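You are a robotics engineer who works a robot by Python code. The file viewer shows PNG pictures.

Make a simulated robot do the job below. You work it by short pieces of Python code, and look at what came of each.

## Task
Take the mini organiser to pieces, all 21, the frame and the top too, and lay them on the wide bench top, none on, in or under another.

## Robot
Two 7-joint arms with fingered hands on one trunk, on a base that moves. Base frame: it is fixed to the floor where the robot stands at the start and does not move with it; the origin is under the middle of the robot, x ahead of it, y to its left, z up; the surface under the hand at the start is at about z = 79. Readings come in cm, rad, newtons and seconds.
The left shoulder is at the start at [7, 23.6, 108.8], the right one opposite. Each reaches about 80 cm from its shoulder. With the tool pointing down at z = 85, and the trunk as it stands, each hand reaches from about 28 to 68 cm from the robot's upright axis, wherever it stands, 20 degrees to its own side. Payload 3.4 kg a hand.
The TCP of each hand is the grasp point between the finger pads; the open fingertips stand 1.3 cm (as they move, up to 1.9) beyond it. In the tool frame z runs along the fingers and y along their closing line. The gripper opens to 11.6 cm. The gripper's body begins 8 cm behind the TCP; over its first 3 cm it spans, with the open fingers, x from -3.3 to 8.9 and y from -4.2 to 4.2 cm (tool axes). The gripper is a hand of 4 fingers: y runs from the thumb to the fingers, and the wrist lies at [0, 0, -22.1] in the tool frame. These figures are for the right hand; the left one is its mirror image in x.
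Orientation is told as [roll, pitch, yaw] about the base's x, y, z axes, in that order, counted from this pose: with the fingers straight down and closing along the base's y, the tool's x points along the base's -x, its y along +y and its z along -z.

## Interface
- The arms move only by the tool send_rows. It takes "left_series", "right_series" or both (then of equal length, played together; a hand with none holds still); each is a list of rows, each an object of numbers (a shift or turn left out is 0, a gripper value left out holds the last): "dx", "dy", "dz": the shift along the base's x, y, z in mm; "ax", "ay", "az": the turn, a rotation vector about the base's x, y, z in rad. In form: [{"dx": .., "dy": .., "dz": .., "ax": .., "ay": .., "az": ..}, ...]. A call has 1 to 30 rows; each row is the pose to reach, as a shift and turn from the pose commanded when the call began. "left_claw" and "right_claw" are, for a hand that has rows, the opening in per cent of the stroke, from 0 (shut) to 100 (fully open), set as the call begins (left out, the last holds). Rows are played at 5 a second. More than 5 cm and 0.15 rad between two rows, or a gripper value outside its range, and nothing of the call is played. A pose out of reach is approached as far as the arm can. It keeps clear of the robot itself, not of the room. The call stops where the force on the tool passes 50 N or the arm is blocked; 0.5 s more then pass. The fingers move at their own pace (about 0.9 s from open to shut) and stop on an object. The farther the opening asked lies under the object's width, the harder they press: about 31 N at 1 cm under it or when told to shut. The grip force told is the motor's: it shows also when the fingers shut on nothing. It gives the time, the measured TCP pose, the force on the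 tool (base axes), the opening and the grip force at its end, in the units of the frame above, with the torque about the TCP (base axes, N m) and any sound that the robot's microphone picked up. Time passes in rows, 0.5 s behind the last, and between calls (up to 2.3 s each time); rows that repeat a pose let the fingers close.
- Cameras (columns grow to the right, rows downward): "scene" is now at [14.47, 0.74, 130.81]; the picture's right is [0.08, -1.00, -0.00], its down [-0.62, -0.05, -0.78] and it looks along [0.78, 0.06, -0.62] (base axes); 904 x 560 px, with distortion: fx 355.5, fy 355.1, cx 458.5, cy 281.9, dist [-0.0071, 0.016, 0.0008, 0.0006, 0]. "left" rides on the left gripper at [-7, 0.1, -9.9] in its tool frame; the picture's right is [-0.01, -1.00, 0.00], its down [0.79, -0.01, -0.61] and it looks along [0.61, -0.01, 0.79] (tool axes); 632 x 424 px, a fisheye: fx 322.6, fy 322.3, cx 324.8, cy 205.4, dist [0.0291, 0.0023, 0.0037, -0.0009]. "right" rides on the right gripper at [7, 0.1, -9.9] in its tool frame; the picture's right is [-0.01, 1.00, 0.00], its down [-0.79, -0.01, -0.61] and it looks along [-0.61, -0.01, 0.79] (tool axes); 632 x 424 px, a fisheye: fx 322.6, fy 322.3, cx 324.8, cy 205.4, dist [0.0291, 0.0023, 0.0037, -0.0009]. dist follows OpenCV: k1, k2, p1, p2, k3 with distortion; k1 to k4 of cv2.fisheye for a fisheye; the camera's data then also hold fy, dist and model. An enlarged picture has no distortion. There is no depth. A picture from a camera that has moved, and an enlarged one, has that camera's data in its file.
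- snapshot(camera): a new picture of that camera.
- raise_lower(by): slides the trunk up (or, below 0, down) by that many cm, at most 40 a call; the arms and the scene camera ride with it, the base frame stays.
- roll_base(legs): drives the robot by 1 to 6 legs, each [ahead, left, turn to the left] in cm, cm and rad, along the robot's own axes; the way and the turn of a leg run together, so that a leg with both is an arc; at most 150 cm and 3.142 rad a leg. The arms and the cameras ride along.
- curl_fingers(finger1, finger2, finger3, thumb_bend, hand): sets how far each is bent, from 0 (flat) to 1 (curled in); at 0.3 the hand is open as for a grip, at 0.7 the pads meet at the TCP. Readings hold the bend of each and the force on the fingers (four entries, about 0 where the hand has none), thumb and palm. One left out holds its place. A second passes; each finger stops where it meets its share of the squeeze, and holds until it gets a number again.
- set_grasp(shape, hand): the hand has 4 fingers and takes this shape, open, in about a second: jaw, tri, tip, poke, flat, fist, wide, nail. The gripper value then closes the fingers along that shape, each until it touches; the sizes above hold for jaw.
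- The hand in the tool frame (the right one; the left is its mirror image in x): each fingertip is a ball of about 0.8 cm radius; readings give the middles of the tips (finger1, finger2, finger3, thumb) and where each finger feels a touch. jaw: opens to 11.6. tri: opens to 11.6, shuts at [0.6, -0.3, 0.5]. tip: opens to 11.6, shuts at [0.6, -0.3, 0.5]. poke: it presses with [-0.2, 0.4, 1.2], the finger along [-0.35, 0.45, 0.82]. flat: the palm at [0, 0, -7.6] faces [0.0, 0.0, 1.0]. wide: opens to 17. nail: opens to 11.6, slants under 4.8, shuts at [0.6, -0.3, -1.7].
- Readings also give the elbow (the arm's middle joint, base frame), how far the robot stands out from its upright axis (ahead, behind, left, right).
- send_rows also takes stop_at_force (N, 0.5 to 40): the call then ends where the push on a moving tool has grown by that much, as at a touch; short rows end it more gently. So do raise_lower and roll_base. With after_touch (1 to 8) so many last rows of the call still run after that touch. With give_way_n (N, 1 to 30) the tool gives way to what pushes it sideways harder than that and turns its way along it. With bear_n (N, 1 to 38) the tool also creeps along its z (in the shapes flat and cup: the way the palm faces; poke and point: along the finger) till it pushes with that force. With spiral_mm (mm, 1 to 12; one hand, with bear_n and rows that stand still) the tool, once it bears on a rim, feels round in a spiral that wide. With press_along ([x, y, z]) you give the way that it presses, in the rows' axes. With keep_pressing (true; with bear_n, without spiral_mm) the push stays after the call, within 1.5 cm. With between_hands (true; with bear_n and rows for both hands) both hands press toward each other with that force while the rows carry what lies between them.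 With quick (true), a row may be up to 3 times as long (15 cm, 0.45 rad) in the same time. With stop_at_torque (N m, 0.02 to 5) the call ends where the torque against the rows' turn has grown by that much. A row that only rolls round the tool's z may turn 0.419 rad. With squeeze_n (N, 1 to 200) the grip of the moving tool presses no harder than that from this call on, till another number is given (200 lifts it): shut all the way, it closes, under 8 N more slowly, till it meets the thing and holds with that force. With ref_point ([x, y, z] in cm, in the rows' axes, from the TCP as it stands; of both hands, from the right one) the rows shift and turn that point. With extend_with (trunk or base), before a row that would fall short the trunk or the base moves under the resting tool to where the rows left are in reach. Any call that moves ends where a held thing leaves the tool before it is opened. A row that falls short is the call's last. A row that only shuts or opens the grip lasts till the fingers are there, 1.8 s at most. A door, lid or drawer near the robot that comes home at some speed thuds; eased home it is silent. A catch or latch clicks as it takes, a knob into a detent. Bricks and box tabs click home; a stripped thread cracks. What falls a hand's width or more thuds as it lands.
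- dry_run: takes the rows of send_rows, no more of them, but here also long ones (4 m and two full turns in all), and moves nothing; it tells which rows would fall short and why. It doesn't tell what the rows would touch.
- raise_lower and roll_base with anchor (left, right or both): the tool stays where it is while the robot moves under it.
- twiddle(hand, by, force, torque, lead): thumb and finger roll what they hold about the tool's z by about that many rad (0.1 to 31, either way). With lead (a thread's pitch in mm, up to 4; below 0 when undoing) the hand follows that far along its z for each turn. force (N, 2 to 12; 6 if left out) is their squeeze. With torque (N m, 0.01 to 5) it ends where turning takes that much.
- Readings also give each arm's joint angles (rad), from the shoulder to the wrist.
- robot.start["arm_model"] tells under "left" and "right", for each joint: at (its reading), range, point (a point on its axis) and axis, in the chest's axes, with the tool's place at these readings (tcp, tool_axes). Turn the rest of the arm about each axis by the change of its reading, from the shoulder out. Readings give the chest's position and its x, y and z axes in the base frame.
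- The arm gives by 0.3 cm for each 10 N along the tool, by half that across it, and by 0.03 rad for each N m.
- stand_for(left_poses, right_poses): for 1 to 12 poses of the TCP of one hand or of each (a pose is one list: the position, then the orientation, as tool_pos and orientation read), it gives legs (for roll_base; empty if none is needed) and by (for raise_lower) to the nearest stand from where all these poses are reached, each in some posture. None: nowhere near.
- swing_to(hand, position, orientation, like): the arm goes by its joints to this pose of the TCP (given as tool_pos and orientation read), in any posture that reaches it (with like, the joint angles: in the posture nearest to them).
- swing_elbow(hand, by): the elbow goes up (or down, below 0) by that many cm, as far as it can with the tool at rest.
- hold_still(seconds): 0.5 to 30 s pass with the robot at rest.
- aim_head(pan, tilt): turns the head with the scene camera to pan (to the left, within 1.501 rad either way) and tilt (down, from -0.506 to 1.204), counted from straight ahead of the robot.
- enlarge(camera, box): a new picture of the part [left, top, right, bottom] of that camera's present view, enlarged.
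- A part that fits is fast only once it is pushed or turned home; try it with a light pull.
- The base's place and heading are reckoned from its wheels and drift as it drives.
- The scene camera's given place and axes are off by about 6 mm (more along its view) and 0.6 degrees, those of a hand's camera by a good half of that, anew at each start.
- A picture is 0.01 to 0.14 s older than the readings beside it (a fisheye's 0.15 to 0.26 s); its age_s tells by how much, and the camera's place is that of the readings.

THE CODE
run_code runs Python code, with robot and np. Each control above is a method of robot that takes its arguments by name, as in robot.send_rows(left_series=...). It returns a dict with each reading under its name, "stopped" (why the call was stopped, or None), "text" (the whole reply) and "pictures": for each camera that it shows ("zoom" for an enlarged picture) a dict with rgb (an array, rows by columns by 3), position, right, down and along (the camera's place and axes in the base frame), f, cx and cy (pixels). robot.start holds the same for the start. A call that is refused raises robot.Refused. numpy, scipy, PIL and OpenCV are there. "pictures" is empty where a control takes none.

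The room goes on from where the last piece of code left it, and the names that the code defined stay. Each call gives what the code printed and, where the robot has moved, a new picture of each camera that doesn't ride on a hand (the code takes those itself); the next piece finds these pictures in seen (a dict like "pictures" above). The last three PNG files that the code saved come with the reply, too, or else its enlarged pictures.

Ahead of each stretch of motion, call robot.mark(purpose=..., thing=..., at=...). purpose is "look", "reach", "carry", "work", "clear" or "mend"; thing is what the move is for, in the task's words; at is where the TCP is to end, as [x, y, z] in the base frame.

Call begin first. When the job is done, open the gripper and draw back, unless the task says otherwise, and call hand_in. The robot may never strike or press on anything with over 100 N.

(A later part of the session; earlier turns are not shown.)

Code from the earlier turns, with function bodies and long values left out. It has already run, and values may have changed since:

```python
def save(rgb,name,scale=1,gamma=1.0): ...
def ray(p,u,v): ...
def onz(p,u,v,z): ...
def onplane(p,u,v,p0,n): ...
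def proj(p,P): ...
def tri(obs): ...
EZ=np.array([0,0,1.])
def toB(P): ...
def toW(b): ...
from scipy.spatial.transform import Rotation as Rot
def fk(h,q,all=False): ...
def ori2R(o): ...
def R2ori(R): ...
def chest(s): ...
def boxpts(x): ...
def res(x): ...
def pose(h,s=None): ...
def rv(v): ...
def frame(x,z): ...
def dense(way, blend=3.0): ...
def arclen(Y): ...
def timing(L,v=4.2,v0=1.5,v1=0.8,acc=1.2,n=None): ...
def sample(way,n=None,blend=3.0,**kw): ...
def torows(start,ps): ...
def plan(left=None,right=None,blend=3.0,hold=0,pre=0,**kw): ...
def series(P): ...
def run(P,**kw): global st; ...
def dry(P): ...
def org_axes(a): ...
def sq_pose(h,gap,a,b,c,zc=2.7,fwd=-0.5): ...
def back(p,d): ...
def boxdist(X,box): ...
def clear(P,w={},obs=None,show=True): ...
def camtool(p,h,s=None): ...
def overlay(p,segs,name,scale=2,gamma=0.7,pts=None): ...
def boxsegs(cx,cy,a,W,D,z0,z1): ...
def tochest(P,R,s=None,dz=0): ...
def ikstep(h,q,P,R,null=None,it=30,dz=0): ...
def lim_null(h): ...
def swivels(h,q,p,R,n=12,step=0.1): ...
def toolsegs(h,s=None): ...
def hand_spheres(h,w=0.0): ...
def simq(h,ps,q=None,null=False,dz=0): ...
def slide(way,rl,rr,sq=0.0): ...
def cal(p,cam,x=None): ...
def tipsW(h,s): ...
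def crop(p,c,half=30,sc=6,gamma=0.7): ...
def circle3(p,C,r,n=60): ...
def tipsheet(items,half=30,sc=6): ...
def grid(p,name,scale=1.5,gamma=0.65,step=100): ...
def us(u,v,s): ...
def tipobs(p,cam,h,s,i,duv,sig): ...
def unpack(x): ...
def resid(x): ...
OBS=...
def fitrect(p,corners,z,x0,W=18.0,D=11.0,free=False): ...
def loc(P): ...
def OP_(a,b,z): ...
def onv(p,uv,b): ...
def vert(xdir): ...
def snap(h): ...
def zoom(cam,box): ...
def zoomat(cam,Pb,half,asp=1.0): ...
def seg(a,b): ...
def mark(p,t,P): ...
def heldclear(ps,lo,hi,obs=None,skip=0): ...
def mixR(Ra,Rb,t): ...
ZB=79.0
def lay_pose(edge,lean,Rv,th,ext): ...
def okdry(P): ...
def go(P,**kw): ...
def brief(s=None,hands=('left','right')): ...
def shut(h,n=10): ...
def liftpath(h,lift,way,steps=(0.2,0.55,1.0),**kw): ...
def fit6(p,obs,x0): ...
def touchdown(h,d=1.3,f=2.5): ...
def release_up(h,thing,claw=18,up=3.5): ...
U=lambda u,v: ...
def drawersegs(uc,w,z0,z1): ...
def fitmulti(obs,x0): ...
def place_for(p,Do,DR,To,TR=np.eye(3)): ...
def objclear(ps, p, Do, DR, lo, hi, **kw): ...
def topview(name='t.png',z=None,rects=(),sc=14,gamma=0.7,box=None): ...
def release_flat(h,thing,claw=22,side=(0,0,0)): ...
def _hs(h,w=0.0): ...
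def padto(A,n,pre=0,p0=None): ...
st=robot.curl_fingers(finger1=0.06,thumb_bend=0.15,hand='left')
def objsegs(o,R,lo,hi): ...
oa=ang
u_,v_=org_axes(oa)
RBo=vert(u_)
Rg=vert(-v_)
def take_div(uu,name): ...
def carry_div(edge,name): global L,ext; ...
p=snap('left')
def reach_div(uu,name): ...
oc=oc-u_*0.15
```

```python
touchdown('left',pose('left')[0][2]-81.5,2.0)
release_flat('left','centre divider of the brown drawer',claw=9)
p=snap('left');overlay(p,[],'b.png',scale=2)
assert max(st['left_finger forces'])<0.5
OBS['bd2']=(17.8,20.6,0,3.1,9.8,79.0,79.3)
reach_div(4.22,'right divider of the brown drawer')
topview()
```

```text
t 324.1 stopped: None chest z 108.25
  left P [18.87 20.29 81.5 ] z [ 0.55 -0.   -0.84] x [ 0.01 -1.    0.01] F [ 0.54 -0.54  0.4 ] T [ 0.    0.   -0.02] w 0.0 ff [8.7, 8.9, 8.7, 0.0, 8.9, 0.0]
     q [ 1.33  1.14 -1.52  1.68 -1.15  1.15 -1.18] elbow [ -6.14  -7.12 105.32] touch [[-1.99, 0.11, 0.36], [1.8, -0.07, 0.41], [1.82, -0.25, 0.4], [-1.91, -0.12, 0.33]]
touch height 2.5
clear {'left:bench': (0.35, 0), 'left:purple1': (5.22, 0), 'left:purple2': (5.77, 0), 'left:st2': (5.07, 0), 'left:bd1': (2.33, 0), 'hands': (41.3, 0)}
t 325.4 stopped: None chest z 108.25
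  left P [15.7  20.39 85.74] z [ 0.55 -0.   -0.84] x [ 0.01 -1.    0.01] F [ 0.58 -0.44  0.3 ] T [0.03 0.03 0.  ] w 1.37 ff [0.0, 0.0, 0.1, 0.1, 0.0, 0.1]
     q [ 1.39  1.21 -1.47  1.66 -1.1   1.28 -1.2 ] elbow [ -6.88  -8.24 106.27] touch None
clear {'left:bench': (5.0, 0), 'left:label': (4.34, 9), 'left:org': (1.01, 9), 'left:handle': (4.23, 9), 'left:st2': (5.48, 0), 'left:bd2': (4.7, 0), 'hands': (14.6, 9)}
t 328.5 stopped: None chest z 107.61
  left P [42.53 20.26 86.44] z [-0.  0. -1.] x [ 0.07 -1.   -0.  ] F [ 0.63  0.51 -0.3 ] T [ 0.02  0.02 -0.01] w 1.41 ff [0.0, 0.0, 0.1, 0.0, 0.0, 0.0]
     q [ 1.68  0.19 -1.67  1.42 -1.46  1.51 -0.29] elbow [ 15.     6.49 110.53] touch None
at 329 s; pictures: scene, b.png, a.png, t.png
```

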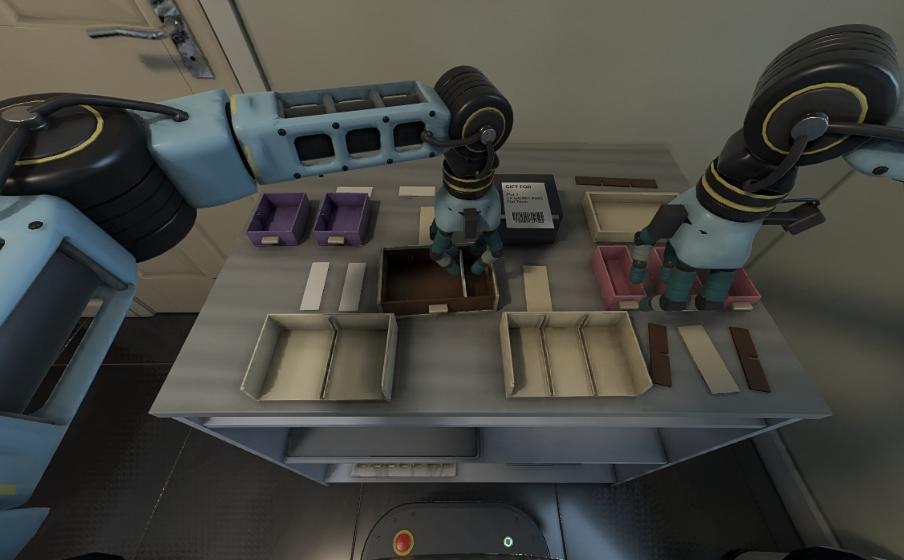

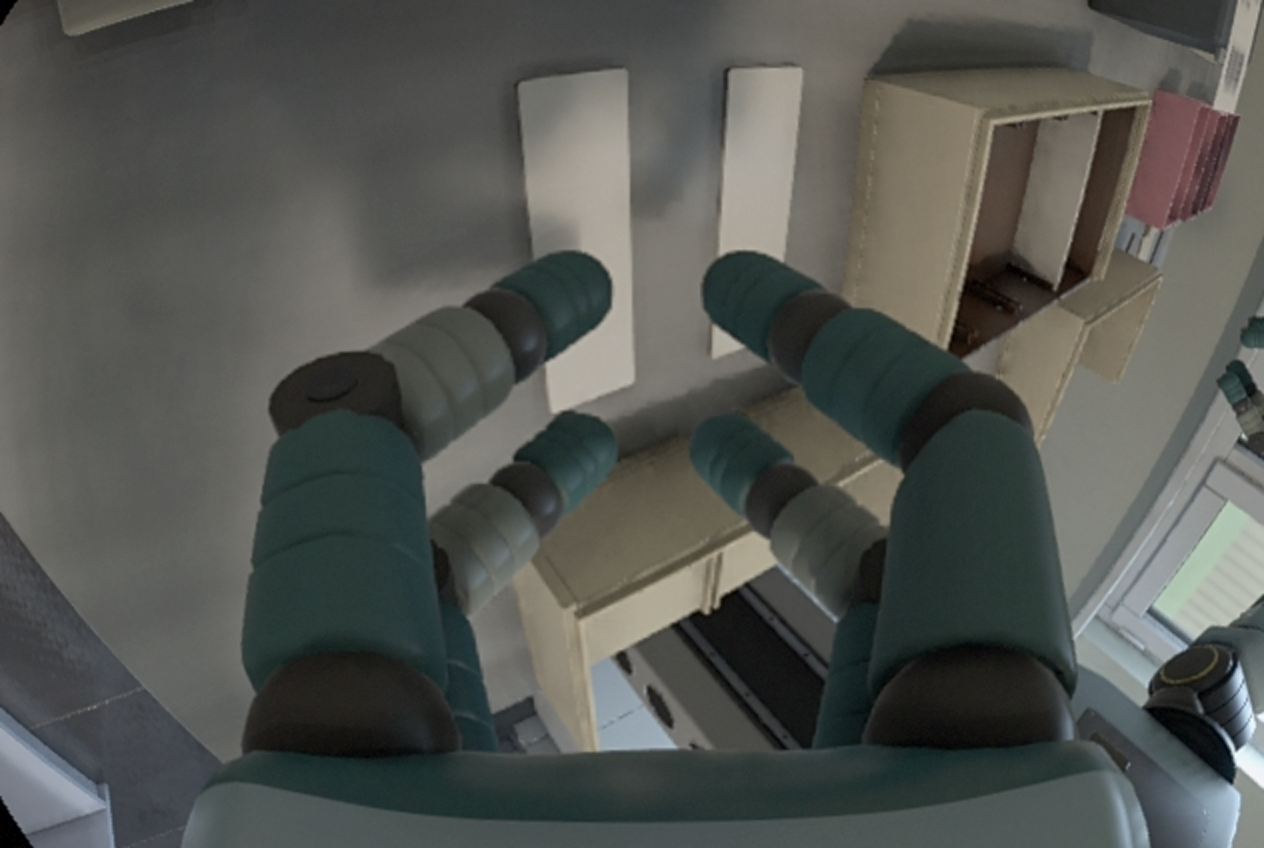

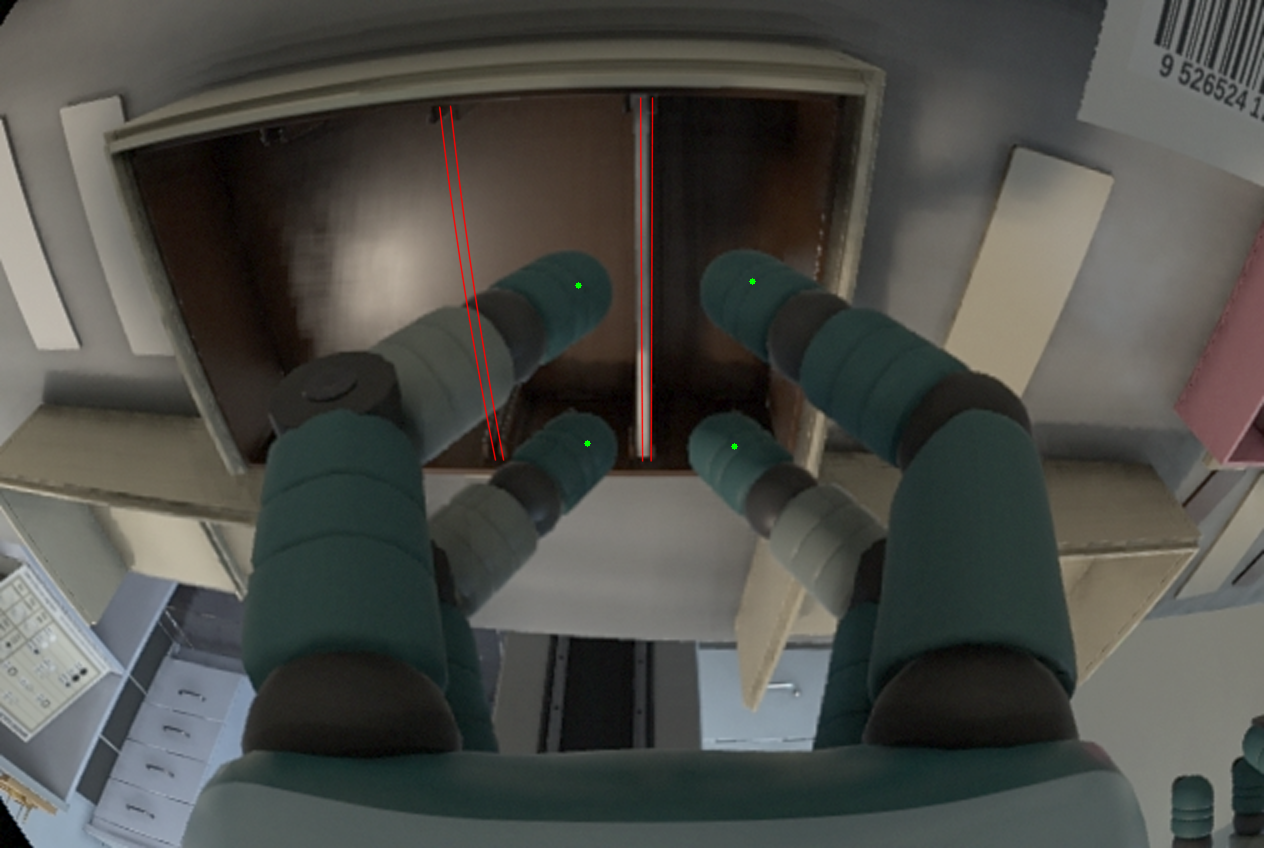

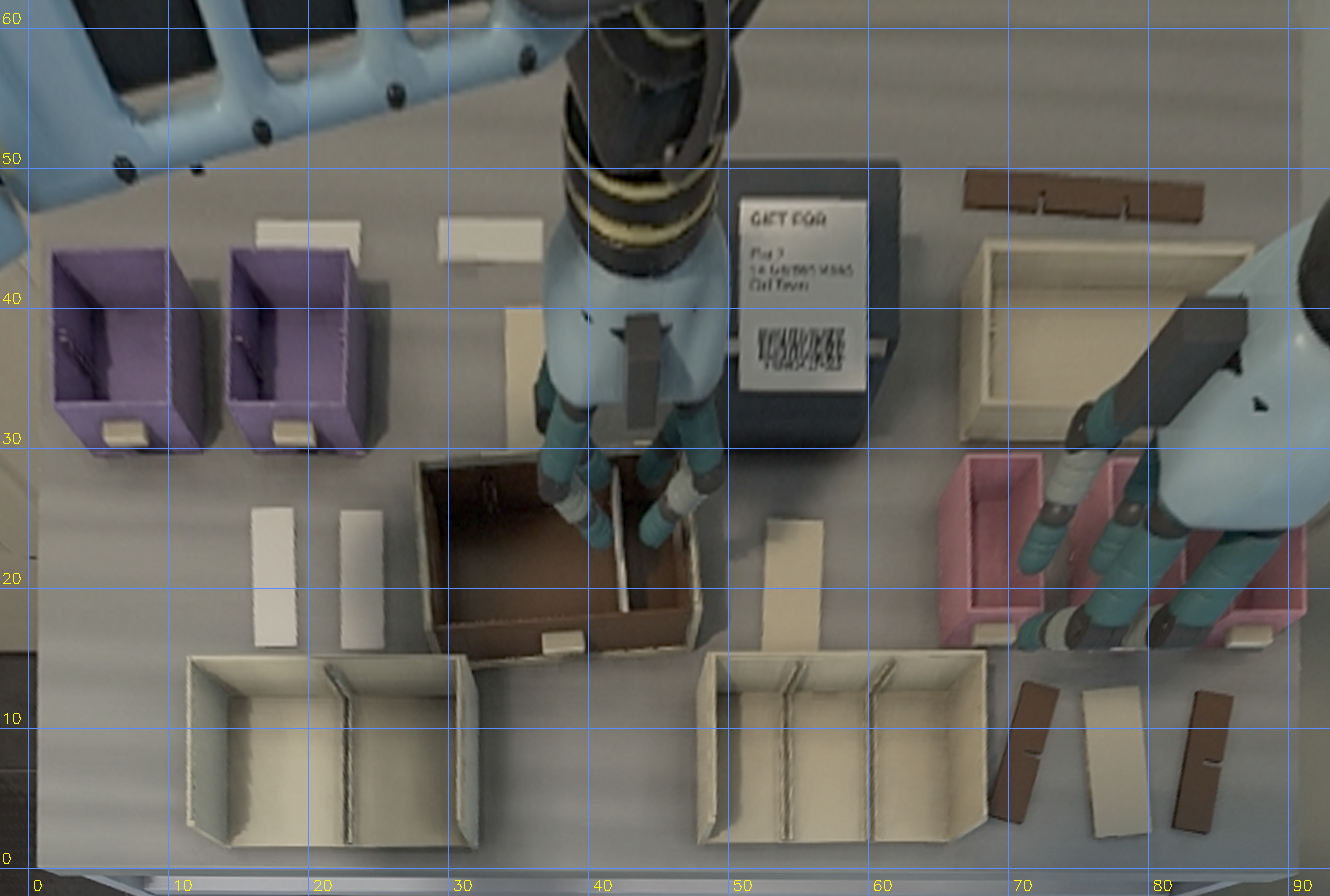

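```python
OBS['bd2']=(17.6,20.7,0,3.1,9.8,79.0,79.3)
take_div(4.16,'right divider of the brown drawer')
carry_div((44.7,7.0),'right divider of the brown drawer')
```

```text
t 330.6 stopped: None chest z 107.61
  left P [41.99 20.14 82.88] z [ 0.  0. -1.] x [ 0.07 -1.   -0.  ] F [-0.21  0.83  0.4 ] T [ 0.01  0.03 -0.04] w 1.41 ff [0.1, 0.0, 0.0, 0.1, 0.0, 0.0]
     q [ 1.62  0.21 -1.71  1.45 -1.51  1.44 -0.27] elbow [ 14.52   6.74 108.76] touch None
t 331.8 stopped: None chest z 107.61
  left P [42.01 20.13 82.87] z [ 0.  0. -1.] x [ 0.07 -1.   -0.  ] F [ 0.93  0.17 -0.8 ] T [ 0.02  0.02 -0.02] w 0.0 ff [8.9, 8.7, 8.6, 0.1, 9.9, 0.1]
     q [ 1.62  0.21 -1.71  1.45 -1.51  1.44 -0.27] elbow [ 14.52   6.74 108.76] touch [[-1.98, 0.09, 0.48], [1.88, 0.14, 0.38], [1.89, -0.12, 0.43], [-1.91, -0.12, 0.45]]
held clear {'bench': (0.7, 12.0), 'org': (1.34, 3.0), 'st3': (2.87, 11.0), 'handle': (3.02, 12.0)}
clear {'left:bench': (1.2, 9), 'left:label': (5.6, 0), 'left:org': (2.81, 0), 'left:st3': (2.49, 7), 'left:handle': (3.34, 9), 'left:st2': (4.01, 9), 'hands': (14.3, 1)}
t 334.9 stopped: None chest z 108.2
  left P [42.98  6.71 82.2 ] z [ 0.55  0.   -0.84] x [ 0. -1.  0.] F [-0.02  0.22 -0.4 ] T [-0.05  0.01 -0.01] w 0.0 ff [9.9, 8.3, 8.0, 0.0, 10.0, 0.0]
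     q [ 1.4   0.74 -1.66  2.21 -1.74  0.9  -0.11] elbow [  1.23   1.25 104.23] touch [[-1.89, 0.12, 0.53], [1.89, 0.09, 0.4], [1.92, -0.07, 0.45], [-1.86, -0.09, 0.37]]
at 335 s; pictures: scene, a.png
```

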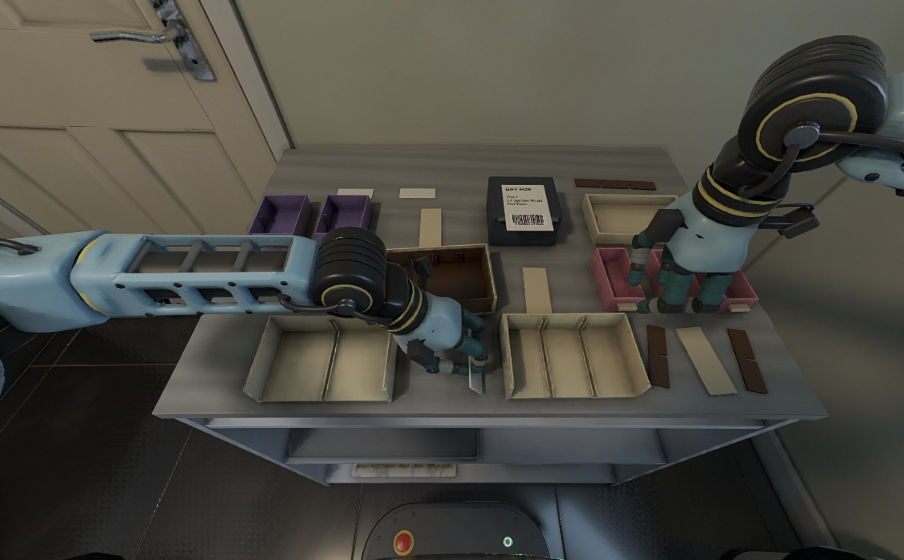

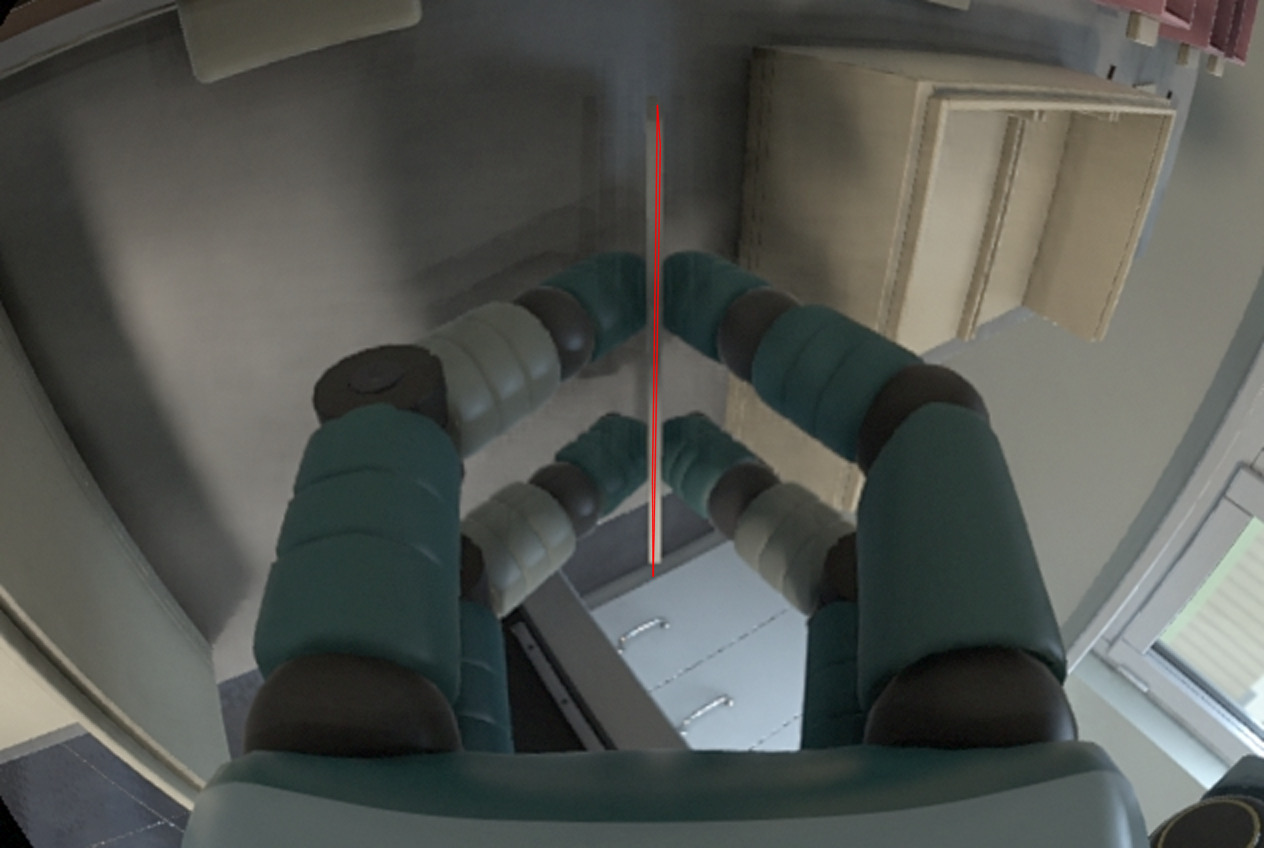

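```python
touchdown('left',pose('left')[0][2]-81.55,2.0)
release_flat('left','right divider of the brown drawer',claw=9)
p=snap('left');overlay(p,[],'a.png',scale=2)
z=zoomat('scene',OP_(0,-2,82.5),50,1.3);overlay(z,boxsegs(oc[0],oc[1],oa,18,11,79,83.65),'b.png',scale=1.5,gamma=0.55)
```

```text
t 335.9 stopped: None chest z 108.2
  left P [43.1   6.77 81.48] z [ 0.55  0.   -0.84] x [ 0. -1. -0.] F [-0.17  0.39  0.1 ] T [ 0.03  0.01 -0.04] w 0.0 ff [10.7, 8.2, 7.9, 0.0, 10.8, 0.1]
     q [ 1.39  0.74 -1.67  2.2  -1.76  0.89 -0.11] elbow [  1.37   1.22 103.47] touch [[-1.85, 0.2, 0.49], [1.84, 0.14, 0.38], [1.95, -0.14, 0.45], [-1.82, -0.14, 0.38]]
touch height 2.480000000000004
clear {'left:bench': (0.35, 0), 'left:org': (3.72, 0), 'left:st3': (2.19, 0), 'left:handle': (3.49, 0), 'left:st2': (1.79, 2), 'hands': (17.6, 0)}
t 337.6 stopped: None chest z 108.2
  left P [39.74  6.84 85.57] z [ 0.55  0.   -0.84] x [-0. -1. -0.] F [-0.02  0.76 -0.1 ] T [ 0.01 -0.01 -0.01] w 1.61 ff [0.1, 0.1, 0.1, 0.1, 0.0, 0.0]
     q [ 1.45  0.88 -1.6   2.29 -1.6   0.96 -0.2 ] elbow [ -2.07  -1.04 105.82] touch None
at 338 s; pictures: scene, a.png, b.png
```

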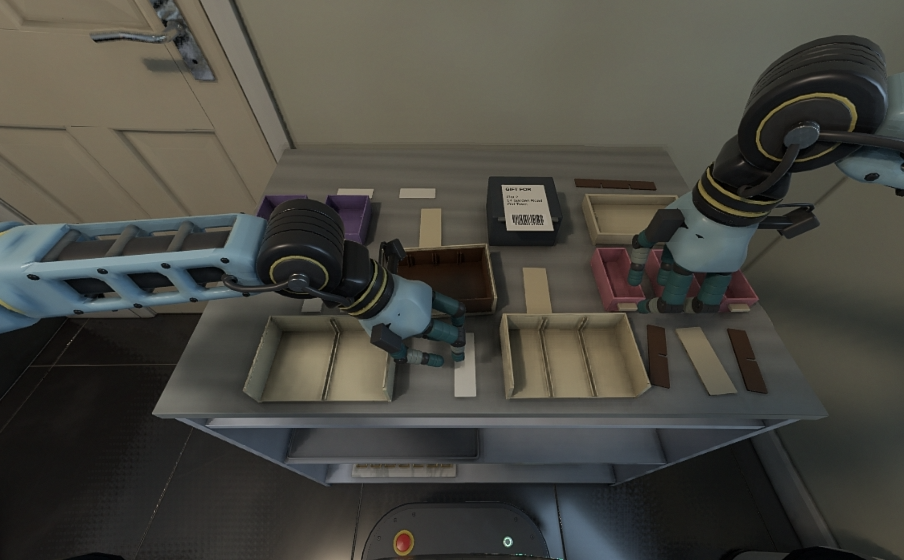

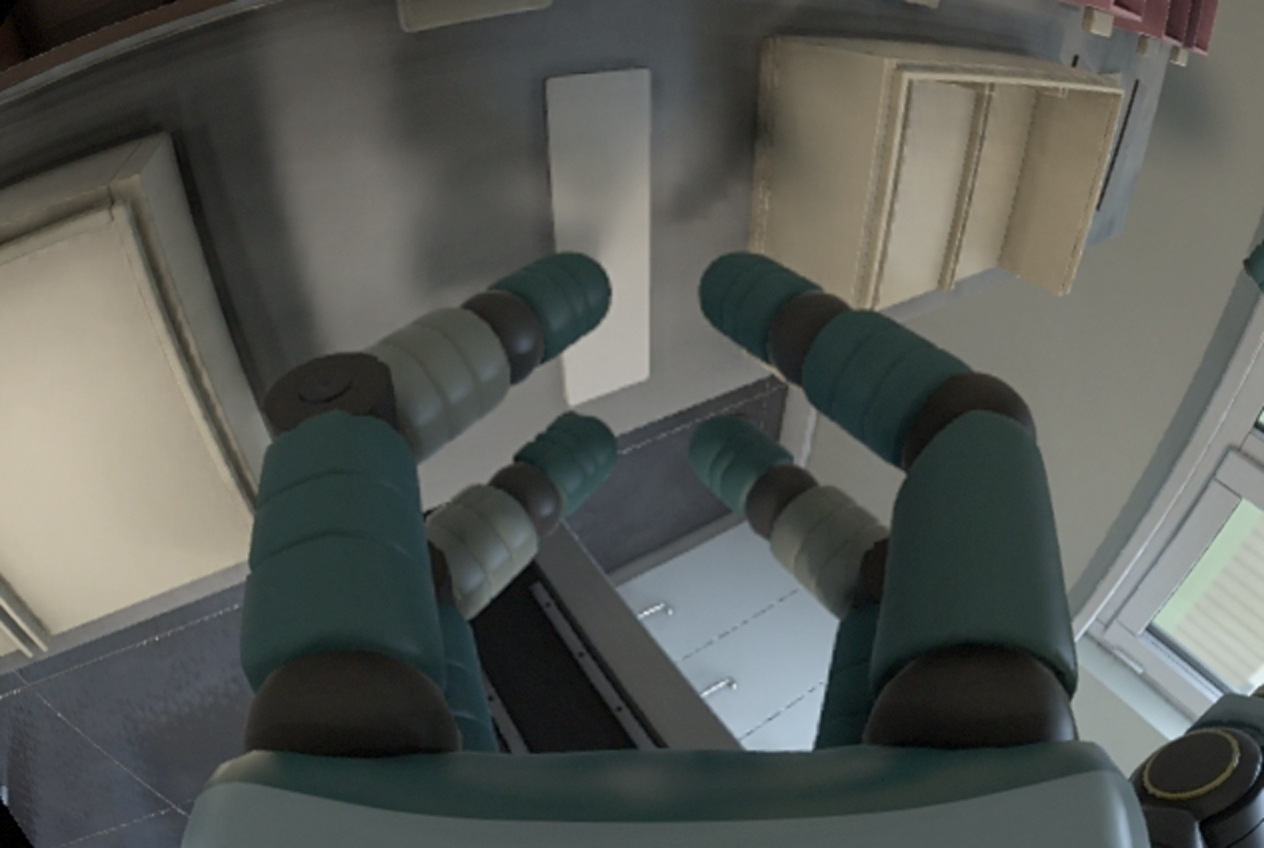

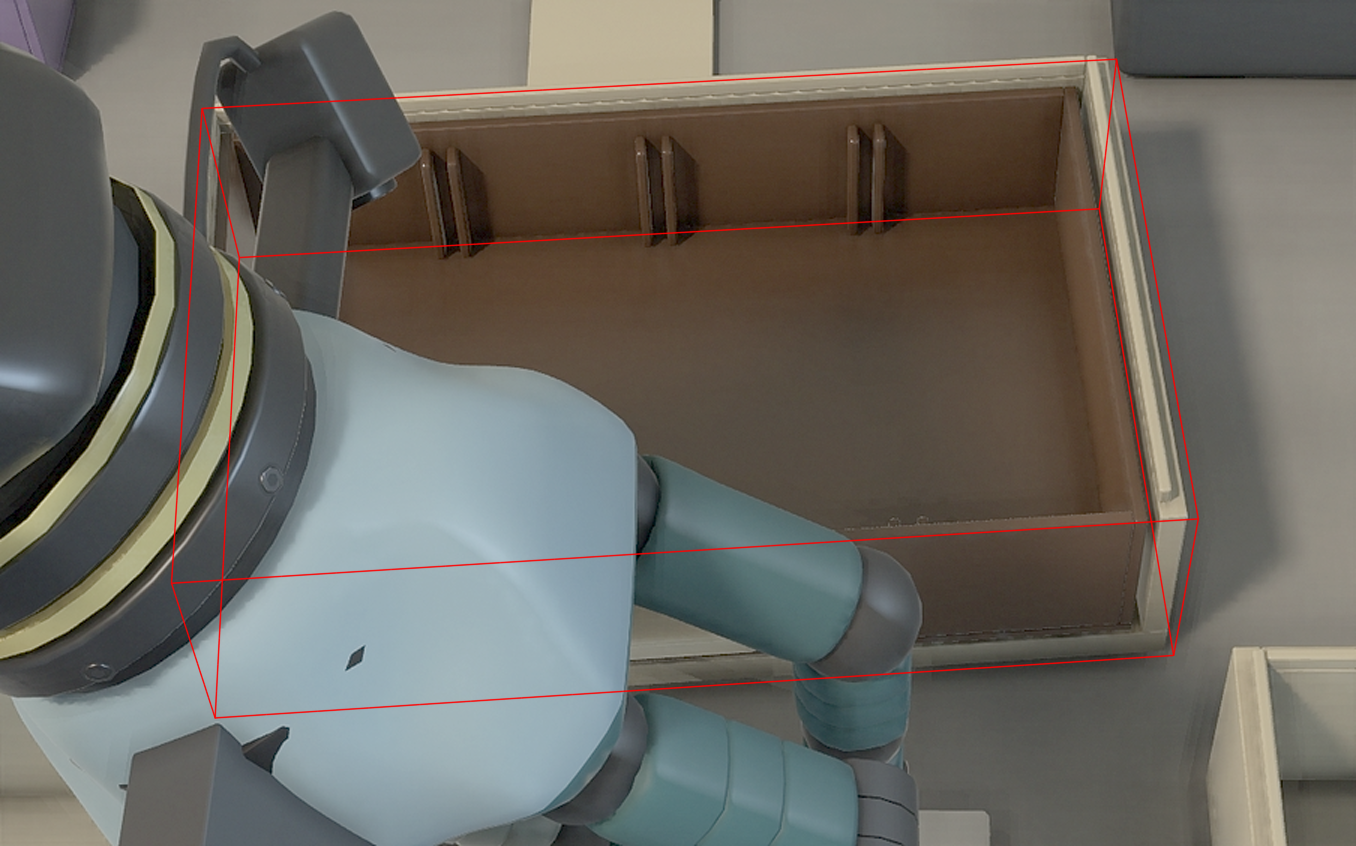

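```python
oc=oc-u_*0.18+v_*0.05
OBS['org']=(oc[0],oc[1],oa,18,11,79.0,84.1);OBS['handle']=(*OP_(0,-6.1,0)[:2],oa,2.8,1.3,81.3,82.4)
OBS['bd3']=(42,7,0,3.1,9.8,79.0,79.3)
G=OP_(4.2,-5.3,82.95);pl=pose('left')
w=[(pl[0]+np.array([0.6,1.5,3.2]),mixR(pl[1],RBo,0.25)),(G+EZ*5.6+np.array([-0.4,-1.2,0]),mixR(pl[1],RBo,0.88)),(G+EZ*3.7,RBo)]
P=plan(left=w,blend=2.5,v1=0.8);print(len(P['left']));c=clear(P,{'left':1.9});clear({'left':[(G,RBo)]},{'left':1.9})
assert min(v[0] for v in c.values())>0.8
mark('reach','brown drawer',G);go(P,left_claw=12)
BW=8.38
S=[seg((-BW,-5.42,83.5),(BW,-5.42,83.5)),seg((-BW,4.95,83.5),(BW,4.95,83.5)),seg((-BW,-5.42,83.5),(-BW,4.95,83.5)),seg((BW,-5.42,83.5),(BW,4.95,83.5)),seg((1.4,-5.42,82.25),(1.4,-6.6,82.25)),seg((-1.36,-5.42,82.25),(-1.36,-6.6,82.25))]
p=snap('left');overlay(p,S,'a.png',scale=2,pts=tipsW('left',st),gamma=0.55)
```

```text
16
clear {'left:bench': (4.57, 0), 'left:org': (1.1, 15), 'left:st3': (3.13, 15), 'left:handle': (3.01, 15), 'left:st2': (2.24, 0), 'left:bd3': (4.65, 0), 'hands': (10.9, 13)}
clear {'left:bench': (2.5, 0), 'left:org': (-2.6, 0), 'left:st3': (2.29, 0), 'left:handle': (0.15, 0), 'left:bd3': (2.35, 0), 'hands': (12.6, 0)}
t 341.3 stopped: None chest z 108.18
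  left P [42.63 14.97 86.63] z [-0.   -0.01 -1.  ] x [ 1.    0.07 -0.  ] F [-0.2  -0.24 -0.6 ] T [0.01 0.02 0.02] w 2.2 ff [0.0, 0.0, 0.1, 0.0, 0.1, 0.0]
     q [ 1.67  0.26 -1.66  1.65 -1.47  1.51  1.46] elbow [ 13.29   6.61 110.86] touch None
at 341 s; pictures: scene, a.png
```

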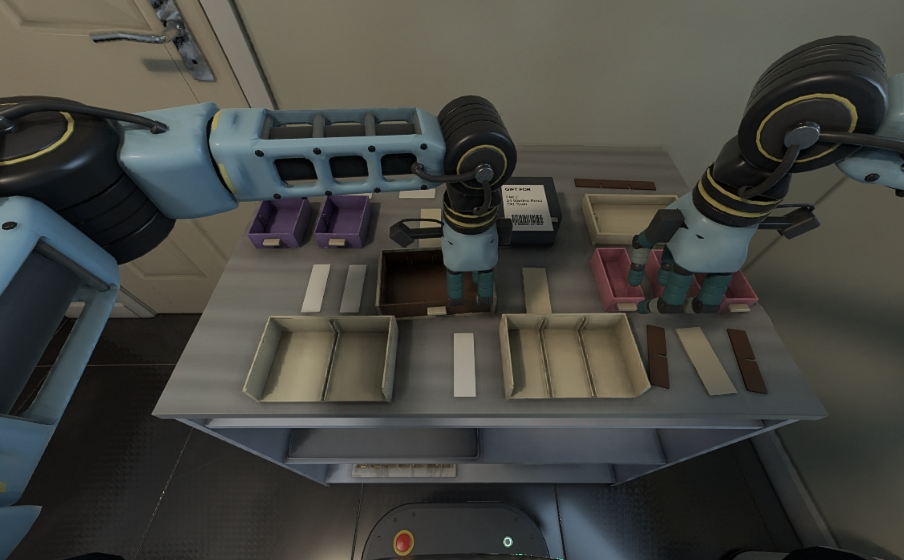

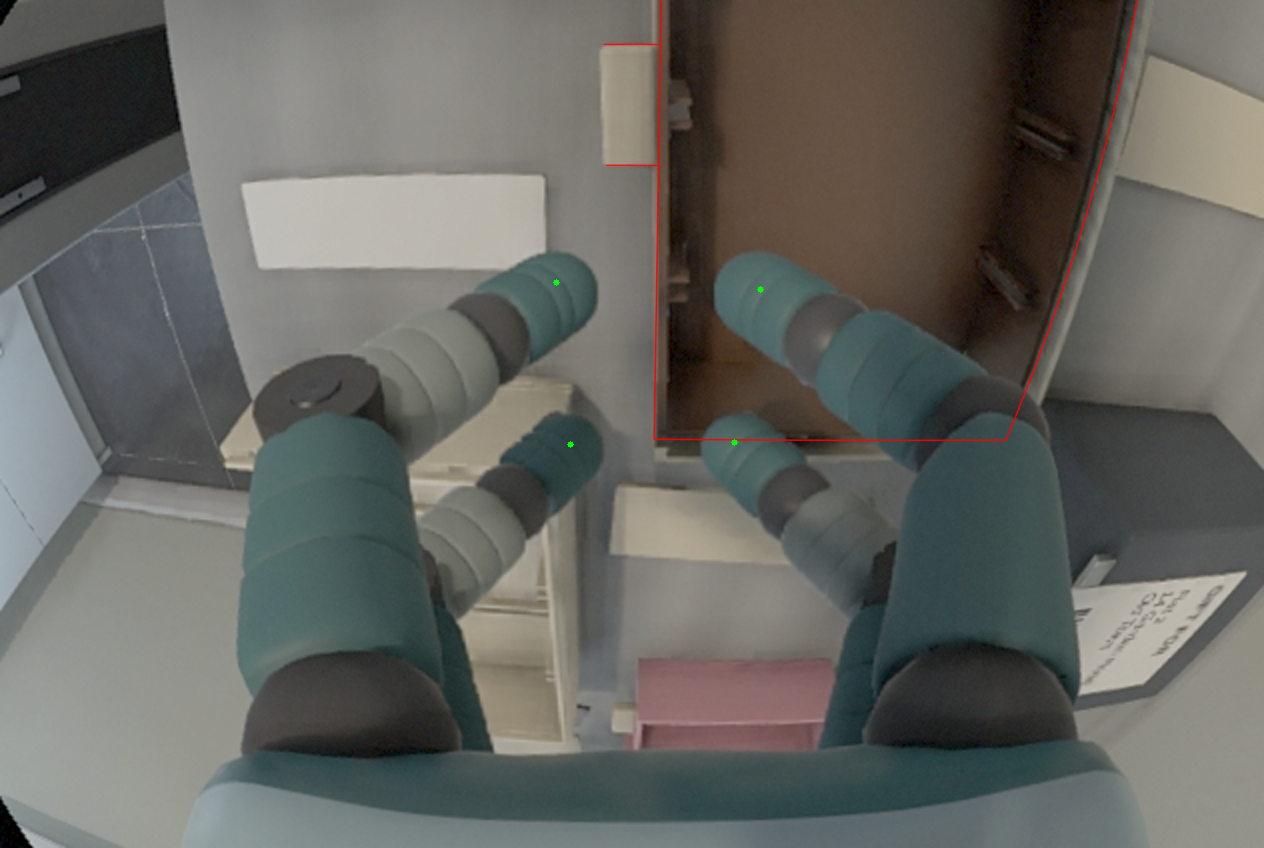

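```python
G=OP_(4.42,-5.32,82.9);pl=pose('left')
run({'left':[(pl[0]+(G-pl[0])*t,mixR(pl[1],RBo,t)) for t in (0.27,0.55,0.82,1.0)]},stop_at_force=5)
assert st['stopped'] is None
shut('left',24)
assert min(np.array(st['left_finger forces'])[[0,1,2,4]])>5
pl=pose('left');Do=OP_(0,-5.42,83.5);DR=np.stack([u_,v_,EZ],1)
mark('carry','brown drawer',np.array([2.3,13.2,82.3]))
run({'left':[(pl[0]+EZ*6.6*t-v_*0.35*min(1,t*4),pl[1]) for t in (0.06,0.2,0.42,0.68,0.9,1.0)]})
p=snap('left');p1=pose('left');M=p1[1]@pl[1].T;Do1=p1[0]+M@(Do-pl[0]);DR1=M@DR
S=objsegs(Do1,DR1,(-BW,0,-3.75),(BW,10.4,0))
overlay(p,S,'a.png',scale=2,gamma=0.55)
z=zoomat('scene',OP_(0,-1,86),66,1.3);overlay(z,S,'b.png',scale=1.5,gamma=0.55)
```

```text
t 343.2 stopped: None chest z 108.18
  left P [42.62 15.18 83.  ] z [ 0.  0. -1.] x [1.   0.07 0.  ] F [ 0.34 -0.24 -0.5 ] T [ 0.04 -0.01  0.01] w 2.2 ff [0.0, 0.0, 0.1, 0.0, 0.1, 0.1]
     q [ 1.61  0.26 -1.71  1.65 -1.54  1.44  1.46] elbow [ 13.23   6.5  108.82] touch None
t 344.7 stopped: None chest z 108.17
  left P [42.61 15.17 82.97] z [ 0.  0. -1.] x [1.   0.07 0.  ] F [-0.58  0.44 -0.4 ] T [-0.05 -0.04  0.05] w 0.0 ff [18.0, 18.2, 18.3, 0.1, 18.1, 0.0]
     q [ 1.61  0.26 -1.71  1.66 -1.54  1.44  1.46] elbow [ 13.23   6.5  108.82] touch [[-1.95, 0.27, 0.46], [1.89, 0.29, 0.38], [1.93, 0.01, 0.4], [-1.92, -0.02, 0.35]]
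t 346.4 stopped: None chest z 108.17
  left P [42.62 14.76 89.5 ] z [ 0.01 -0.   -1.  ] x [1.   0.07 0.01] F [ 0.5  -0.09 -1.7 ] T [-0.05 -0.04 -0.01] w 0.05 ff [21.4, 22.4, 22.4, 0.0, 21.3, 0.0]
     q [ 1.71  0.27 -1.61  1.67 -1.44  1.55  1.47] elbow [ 13.24   6.54 111.91] touch [[-1.9, 0.32, 0.39], [1.96, 0.3, 0.36], [1.92, 0.04, 0.34], [-1.95, 0.02, 0.34]]
at 346 s; pictures: scene, a.png, b.png
```

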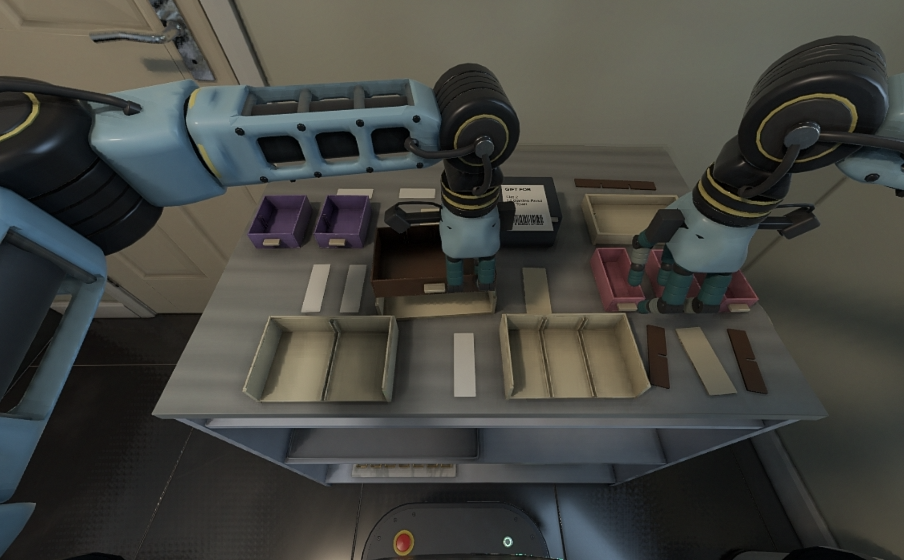

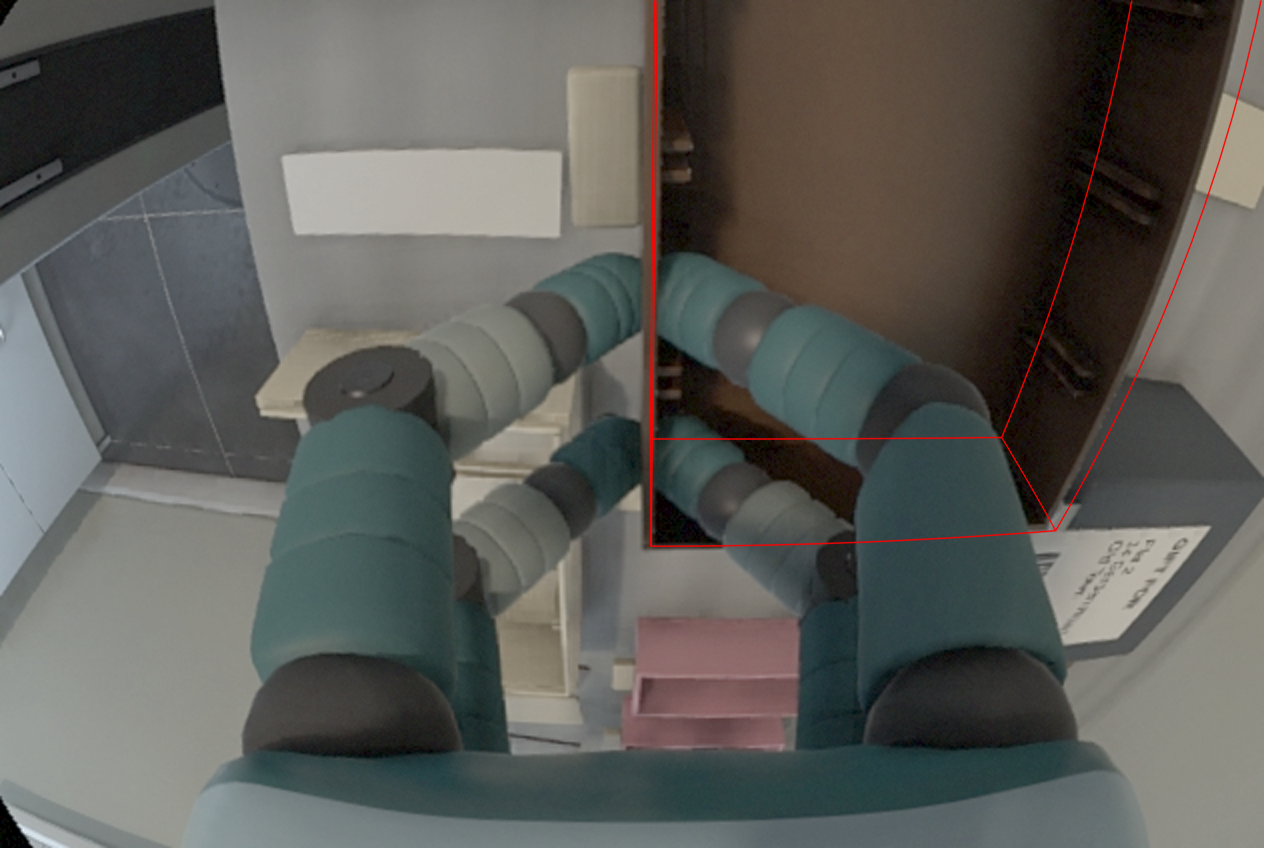

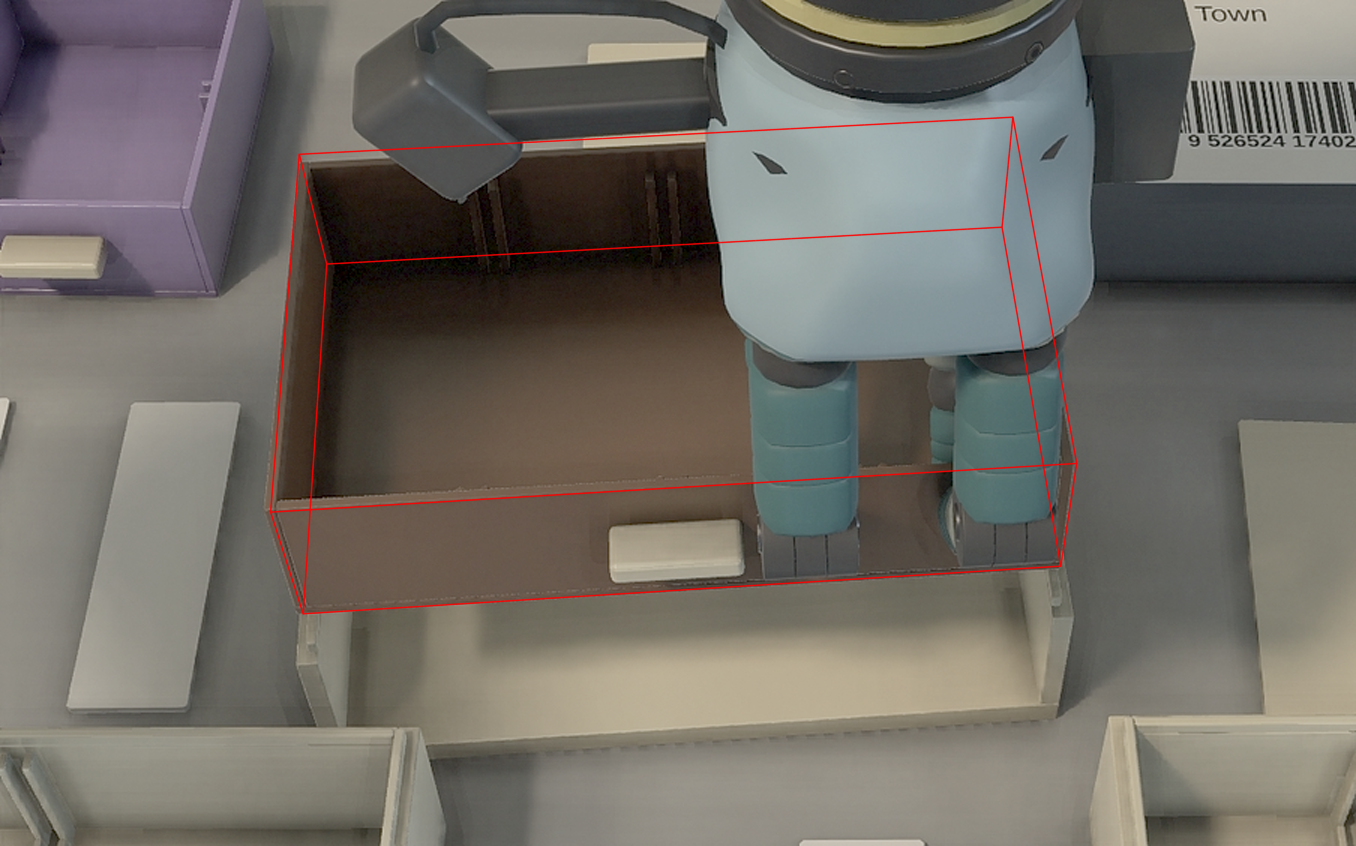

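```python
obs=[(z,(-BW,0,0),U(267,510),1),(z,(-BW,10.4,0),U(301,162),1),(z,(-BW,0,-3.7),U(301,611),1),(z,(BW,0,0),U(1075,463),0.6),(z,(BW,0,-3.7),U(1060,565),0.6),
     (p,(BW,0,0),us(643,548,2),3),(p,(BW,10.4,0),us(1052,527,2),3)]
Do2,DR2=fitmulti(obs,np.r_[Do1,0,0,oa])
TR=rv([0,0,-np.pi/2]);To=(2.25,17.4,ZB+3.75+0.6)
T=place_for(p1,Do2,DR2,To,TR);print(T)
way=[(p1[0]+np.array([-6,-0.6,0.6]),mixR(p1[1],T[1],0.1)),(np.array([T[0][0]+2.5,T[0][1],p1[0][2]+0.6]),mixR(p1[1],T[1],0.96)),(np.array([T[0][0],T[0][1],p1[0][2]-0.6]),T[1]),(T[0]+EZ*1.6,T[1])]
P=plan(left=way,blend=1.5,v1=0.6)
print(len(P['left']));clear(P,{'left':0.3});objclear(P['left'],p1,Do2,DR2,(-BW,-1.2,-3.75),(BW,10.4,0));dry(P)
Q,m,EL,E=simq('left',P['left']+[T]);print(Q[-1],m.min(0),EL[-1],E.max())
for a,R in P['left']: print(a,R[:,0])
```

```text
fit [38.12 14.2  90.11] [-1.4  -0.69  3.7 ] res [-1.3  0.7 -0.7 -1.  -1.5  2.3 -0.9  0.1 -0.3  1.2  2.9  0.4 -2.5  1.5]
(array([ 2.53, 12.88, 82.7 ]), array([[ 0.01, -1.  ,  0.02],
       [-1.  , -0.01,  0.  ],
       [-0.  , -0.02, -1.  ]]))
17
clear {'left:bench': (3.81, 16), 'left:org': (4.14, 0), 'left:handle': (5.85, 0), 'left:st2': (4.54, 8), 'hands': (12.1, 0)}
held clear {'bench': (2.2, 16.0), 'label': (4.17, 0.0), 'org': (2.13, 0.0), 'st3': (4.11, 0.0), 'purple1': (3.42, 16.0), 'purple2': (3.91, 4.5), 'handle': (4.18, 0.0), 'st2': (1.51, 13.5), 'bd2': (3.89, 16.0)}
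DRY 17 rows: every row is in reach
left fingertips at the last pose, as now bent (base frame): [[54.9, 17.2, 84.0], [51.4, 15.8, 84.0], [51.8, 14.7, 84.0], [55.3, 16.1, 84.1]]
[ 1.57  1.48 -1.68  1.96 -1.59  1.46 -1.08] [1.25 0.74 0.88 0.43 1.27 0.35 1.61] [ -9.36 -15.32 107.94] 0.0005027366869455289
[40.6  14.55 89.7 ] [1.   0.02 0.01]
[37.45 14.24 90.01] [ 1.   -0.07  0.01]
[34.26 14.06 90.1 ] [ 0.98 -0.19  0.01]
[31.38 13.94 90.1 ] [ 0.95 -0.32  0.01]
[28.49 13.83 90.1 ] [ 0.9  -0.44  0.01]
[25.61 13.71 90.1 ] [ 0.84 -0.55  0.01]
[22.73 13.59 90.1 ] [ 0.76 -0.65  0.01]
[19.85 13.48 90.1 ] [ 0.67 -0.74  0.01]
[16.97 13.36 90.1 ] [ 0.57 -0.82  0.  ]
[14.08 13.25 90.1 ] [ 0.46 -0.89  0.  ]
[11.2  13.13 90.1 ] [ 0.34 -0.94  0.  ]
[ 8.32 13.01 90.1 ] [ 0.22 -0.98 -0.  ]
[ 5.72 12.91 90.07] [ 0.11 -0.99 -0.  ]
[ 3.12 12.88 89.  ] [ 0.03 -1.   -0.  ]
[ 2.53 12.88 86.85] [ 0.01 -1.   -0.  ]
[ 2.53 12.88 85.23] [ 0.01 -1.   -0.  ]
[ 2.53 12.88 84.3 ] [ 0.01 -1.   -0.  ]
at 346 s; pictures: scene
```

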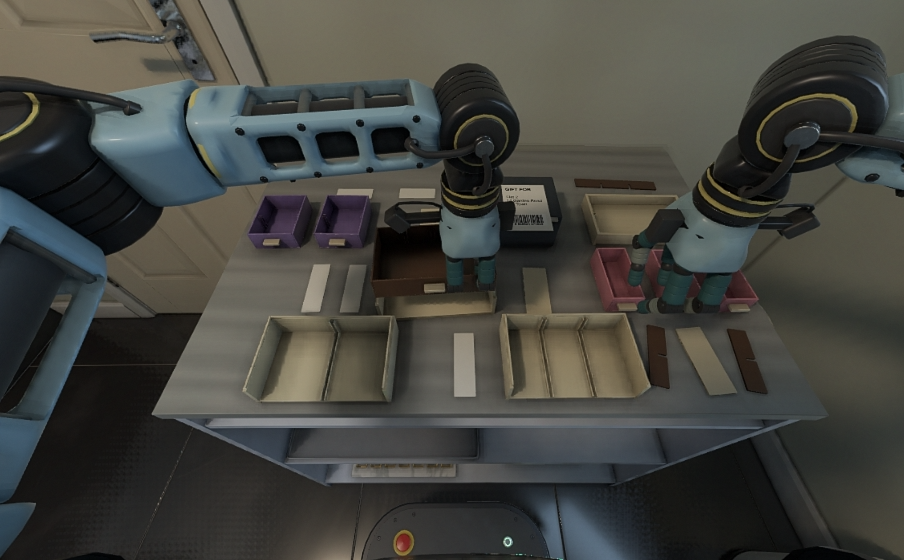

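```python
way=[(p1[0]+np.array([-6,-0.6,0.7]),mixR(p1[1],T[1],0.1)),(np.array([T[0][0]+1.2,T[0][1],p1[0][2]+0.7]),mixR(p1[1],T[1],0.98)),(np.array([T[0][0],T[0][1],88.2]),T[1])]
P=plan(left=way,blend=1.5,v1=0.6)
print(len(P['left']));objclear(P['left'],p1,Do2,DR2,(-BW,-1.2,-3.75),(BW,10.4,0))
go(P)
p=snap('left');p3=pose('left');M=p3[1]@p1[1].T;Do3=p3[0]+M@(Do2-p1[0]);DR3=M@DR2
S=objsegs(Do3,DR3,(-BW,0,-3.75),(BW,10.4,0));S0=objsegs(np.array([To[0],To[1],ZB]),TR,(-BW,0,0),(BW,10.4,0.01))
overlay(p,S,'a.png',scale=2,gamma=0.55)
z=zoomat('scene',np.array([11,17,83.]),75,1.3);overlay(z,S+S0,'b.png',scale=1.5,gamma=0.55)
print(Do3,np.degrees(Rot.from_matrix(DR3@TR.T).as_rotvec()))
```

```text
16
held clear {'label': (4.17, 0.0), 'org': (2.16, 0.0), 'st3': (4.14, 0.0), 'purple1': (4.12, 15.0), 'purple2': (4.01, 4.5), 'handle': (4.21, 0.0), 'st2': (1.93, 15.0)}
t 351.0 stopped: None chest z 107.85
  left P [ 2.49 13.   88.29] z [ 0.03  0.   -1.  ] x [ 0.01 -1.   -0.  ] F [ 0.32 -0.56 -1.4 ] T [-0.03  0.04  0.  ] w 0.05 ff [20.5, 22.6, 22.7, 0.0, 20.3, 0.0]
     q [ 1.63  1.49 -1.55  1.97 -1.51  1.62 -1.08] elbow [ -9.67 -15.56 108.35] touch [[-1.9, 0.15, 0.41], [1.91, 0.33, 0.39], [1.87, -0.03, 0.36], [-1.92, 0.01, 0.25]]
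[ 2.2  17.52 88.94] [-0.06 -0.29  0.08]
at 351 s; pictures: scene, a.png, b.png
```

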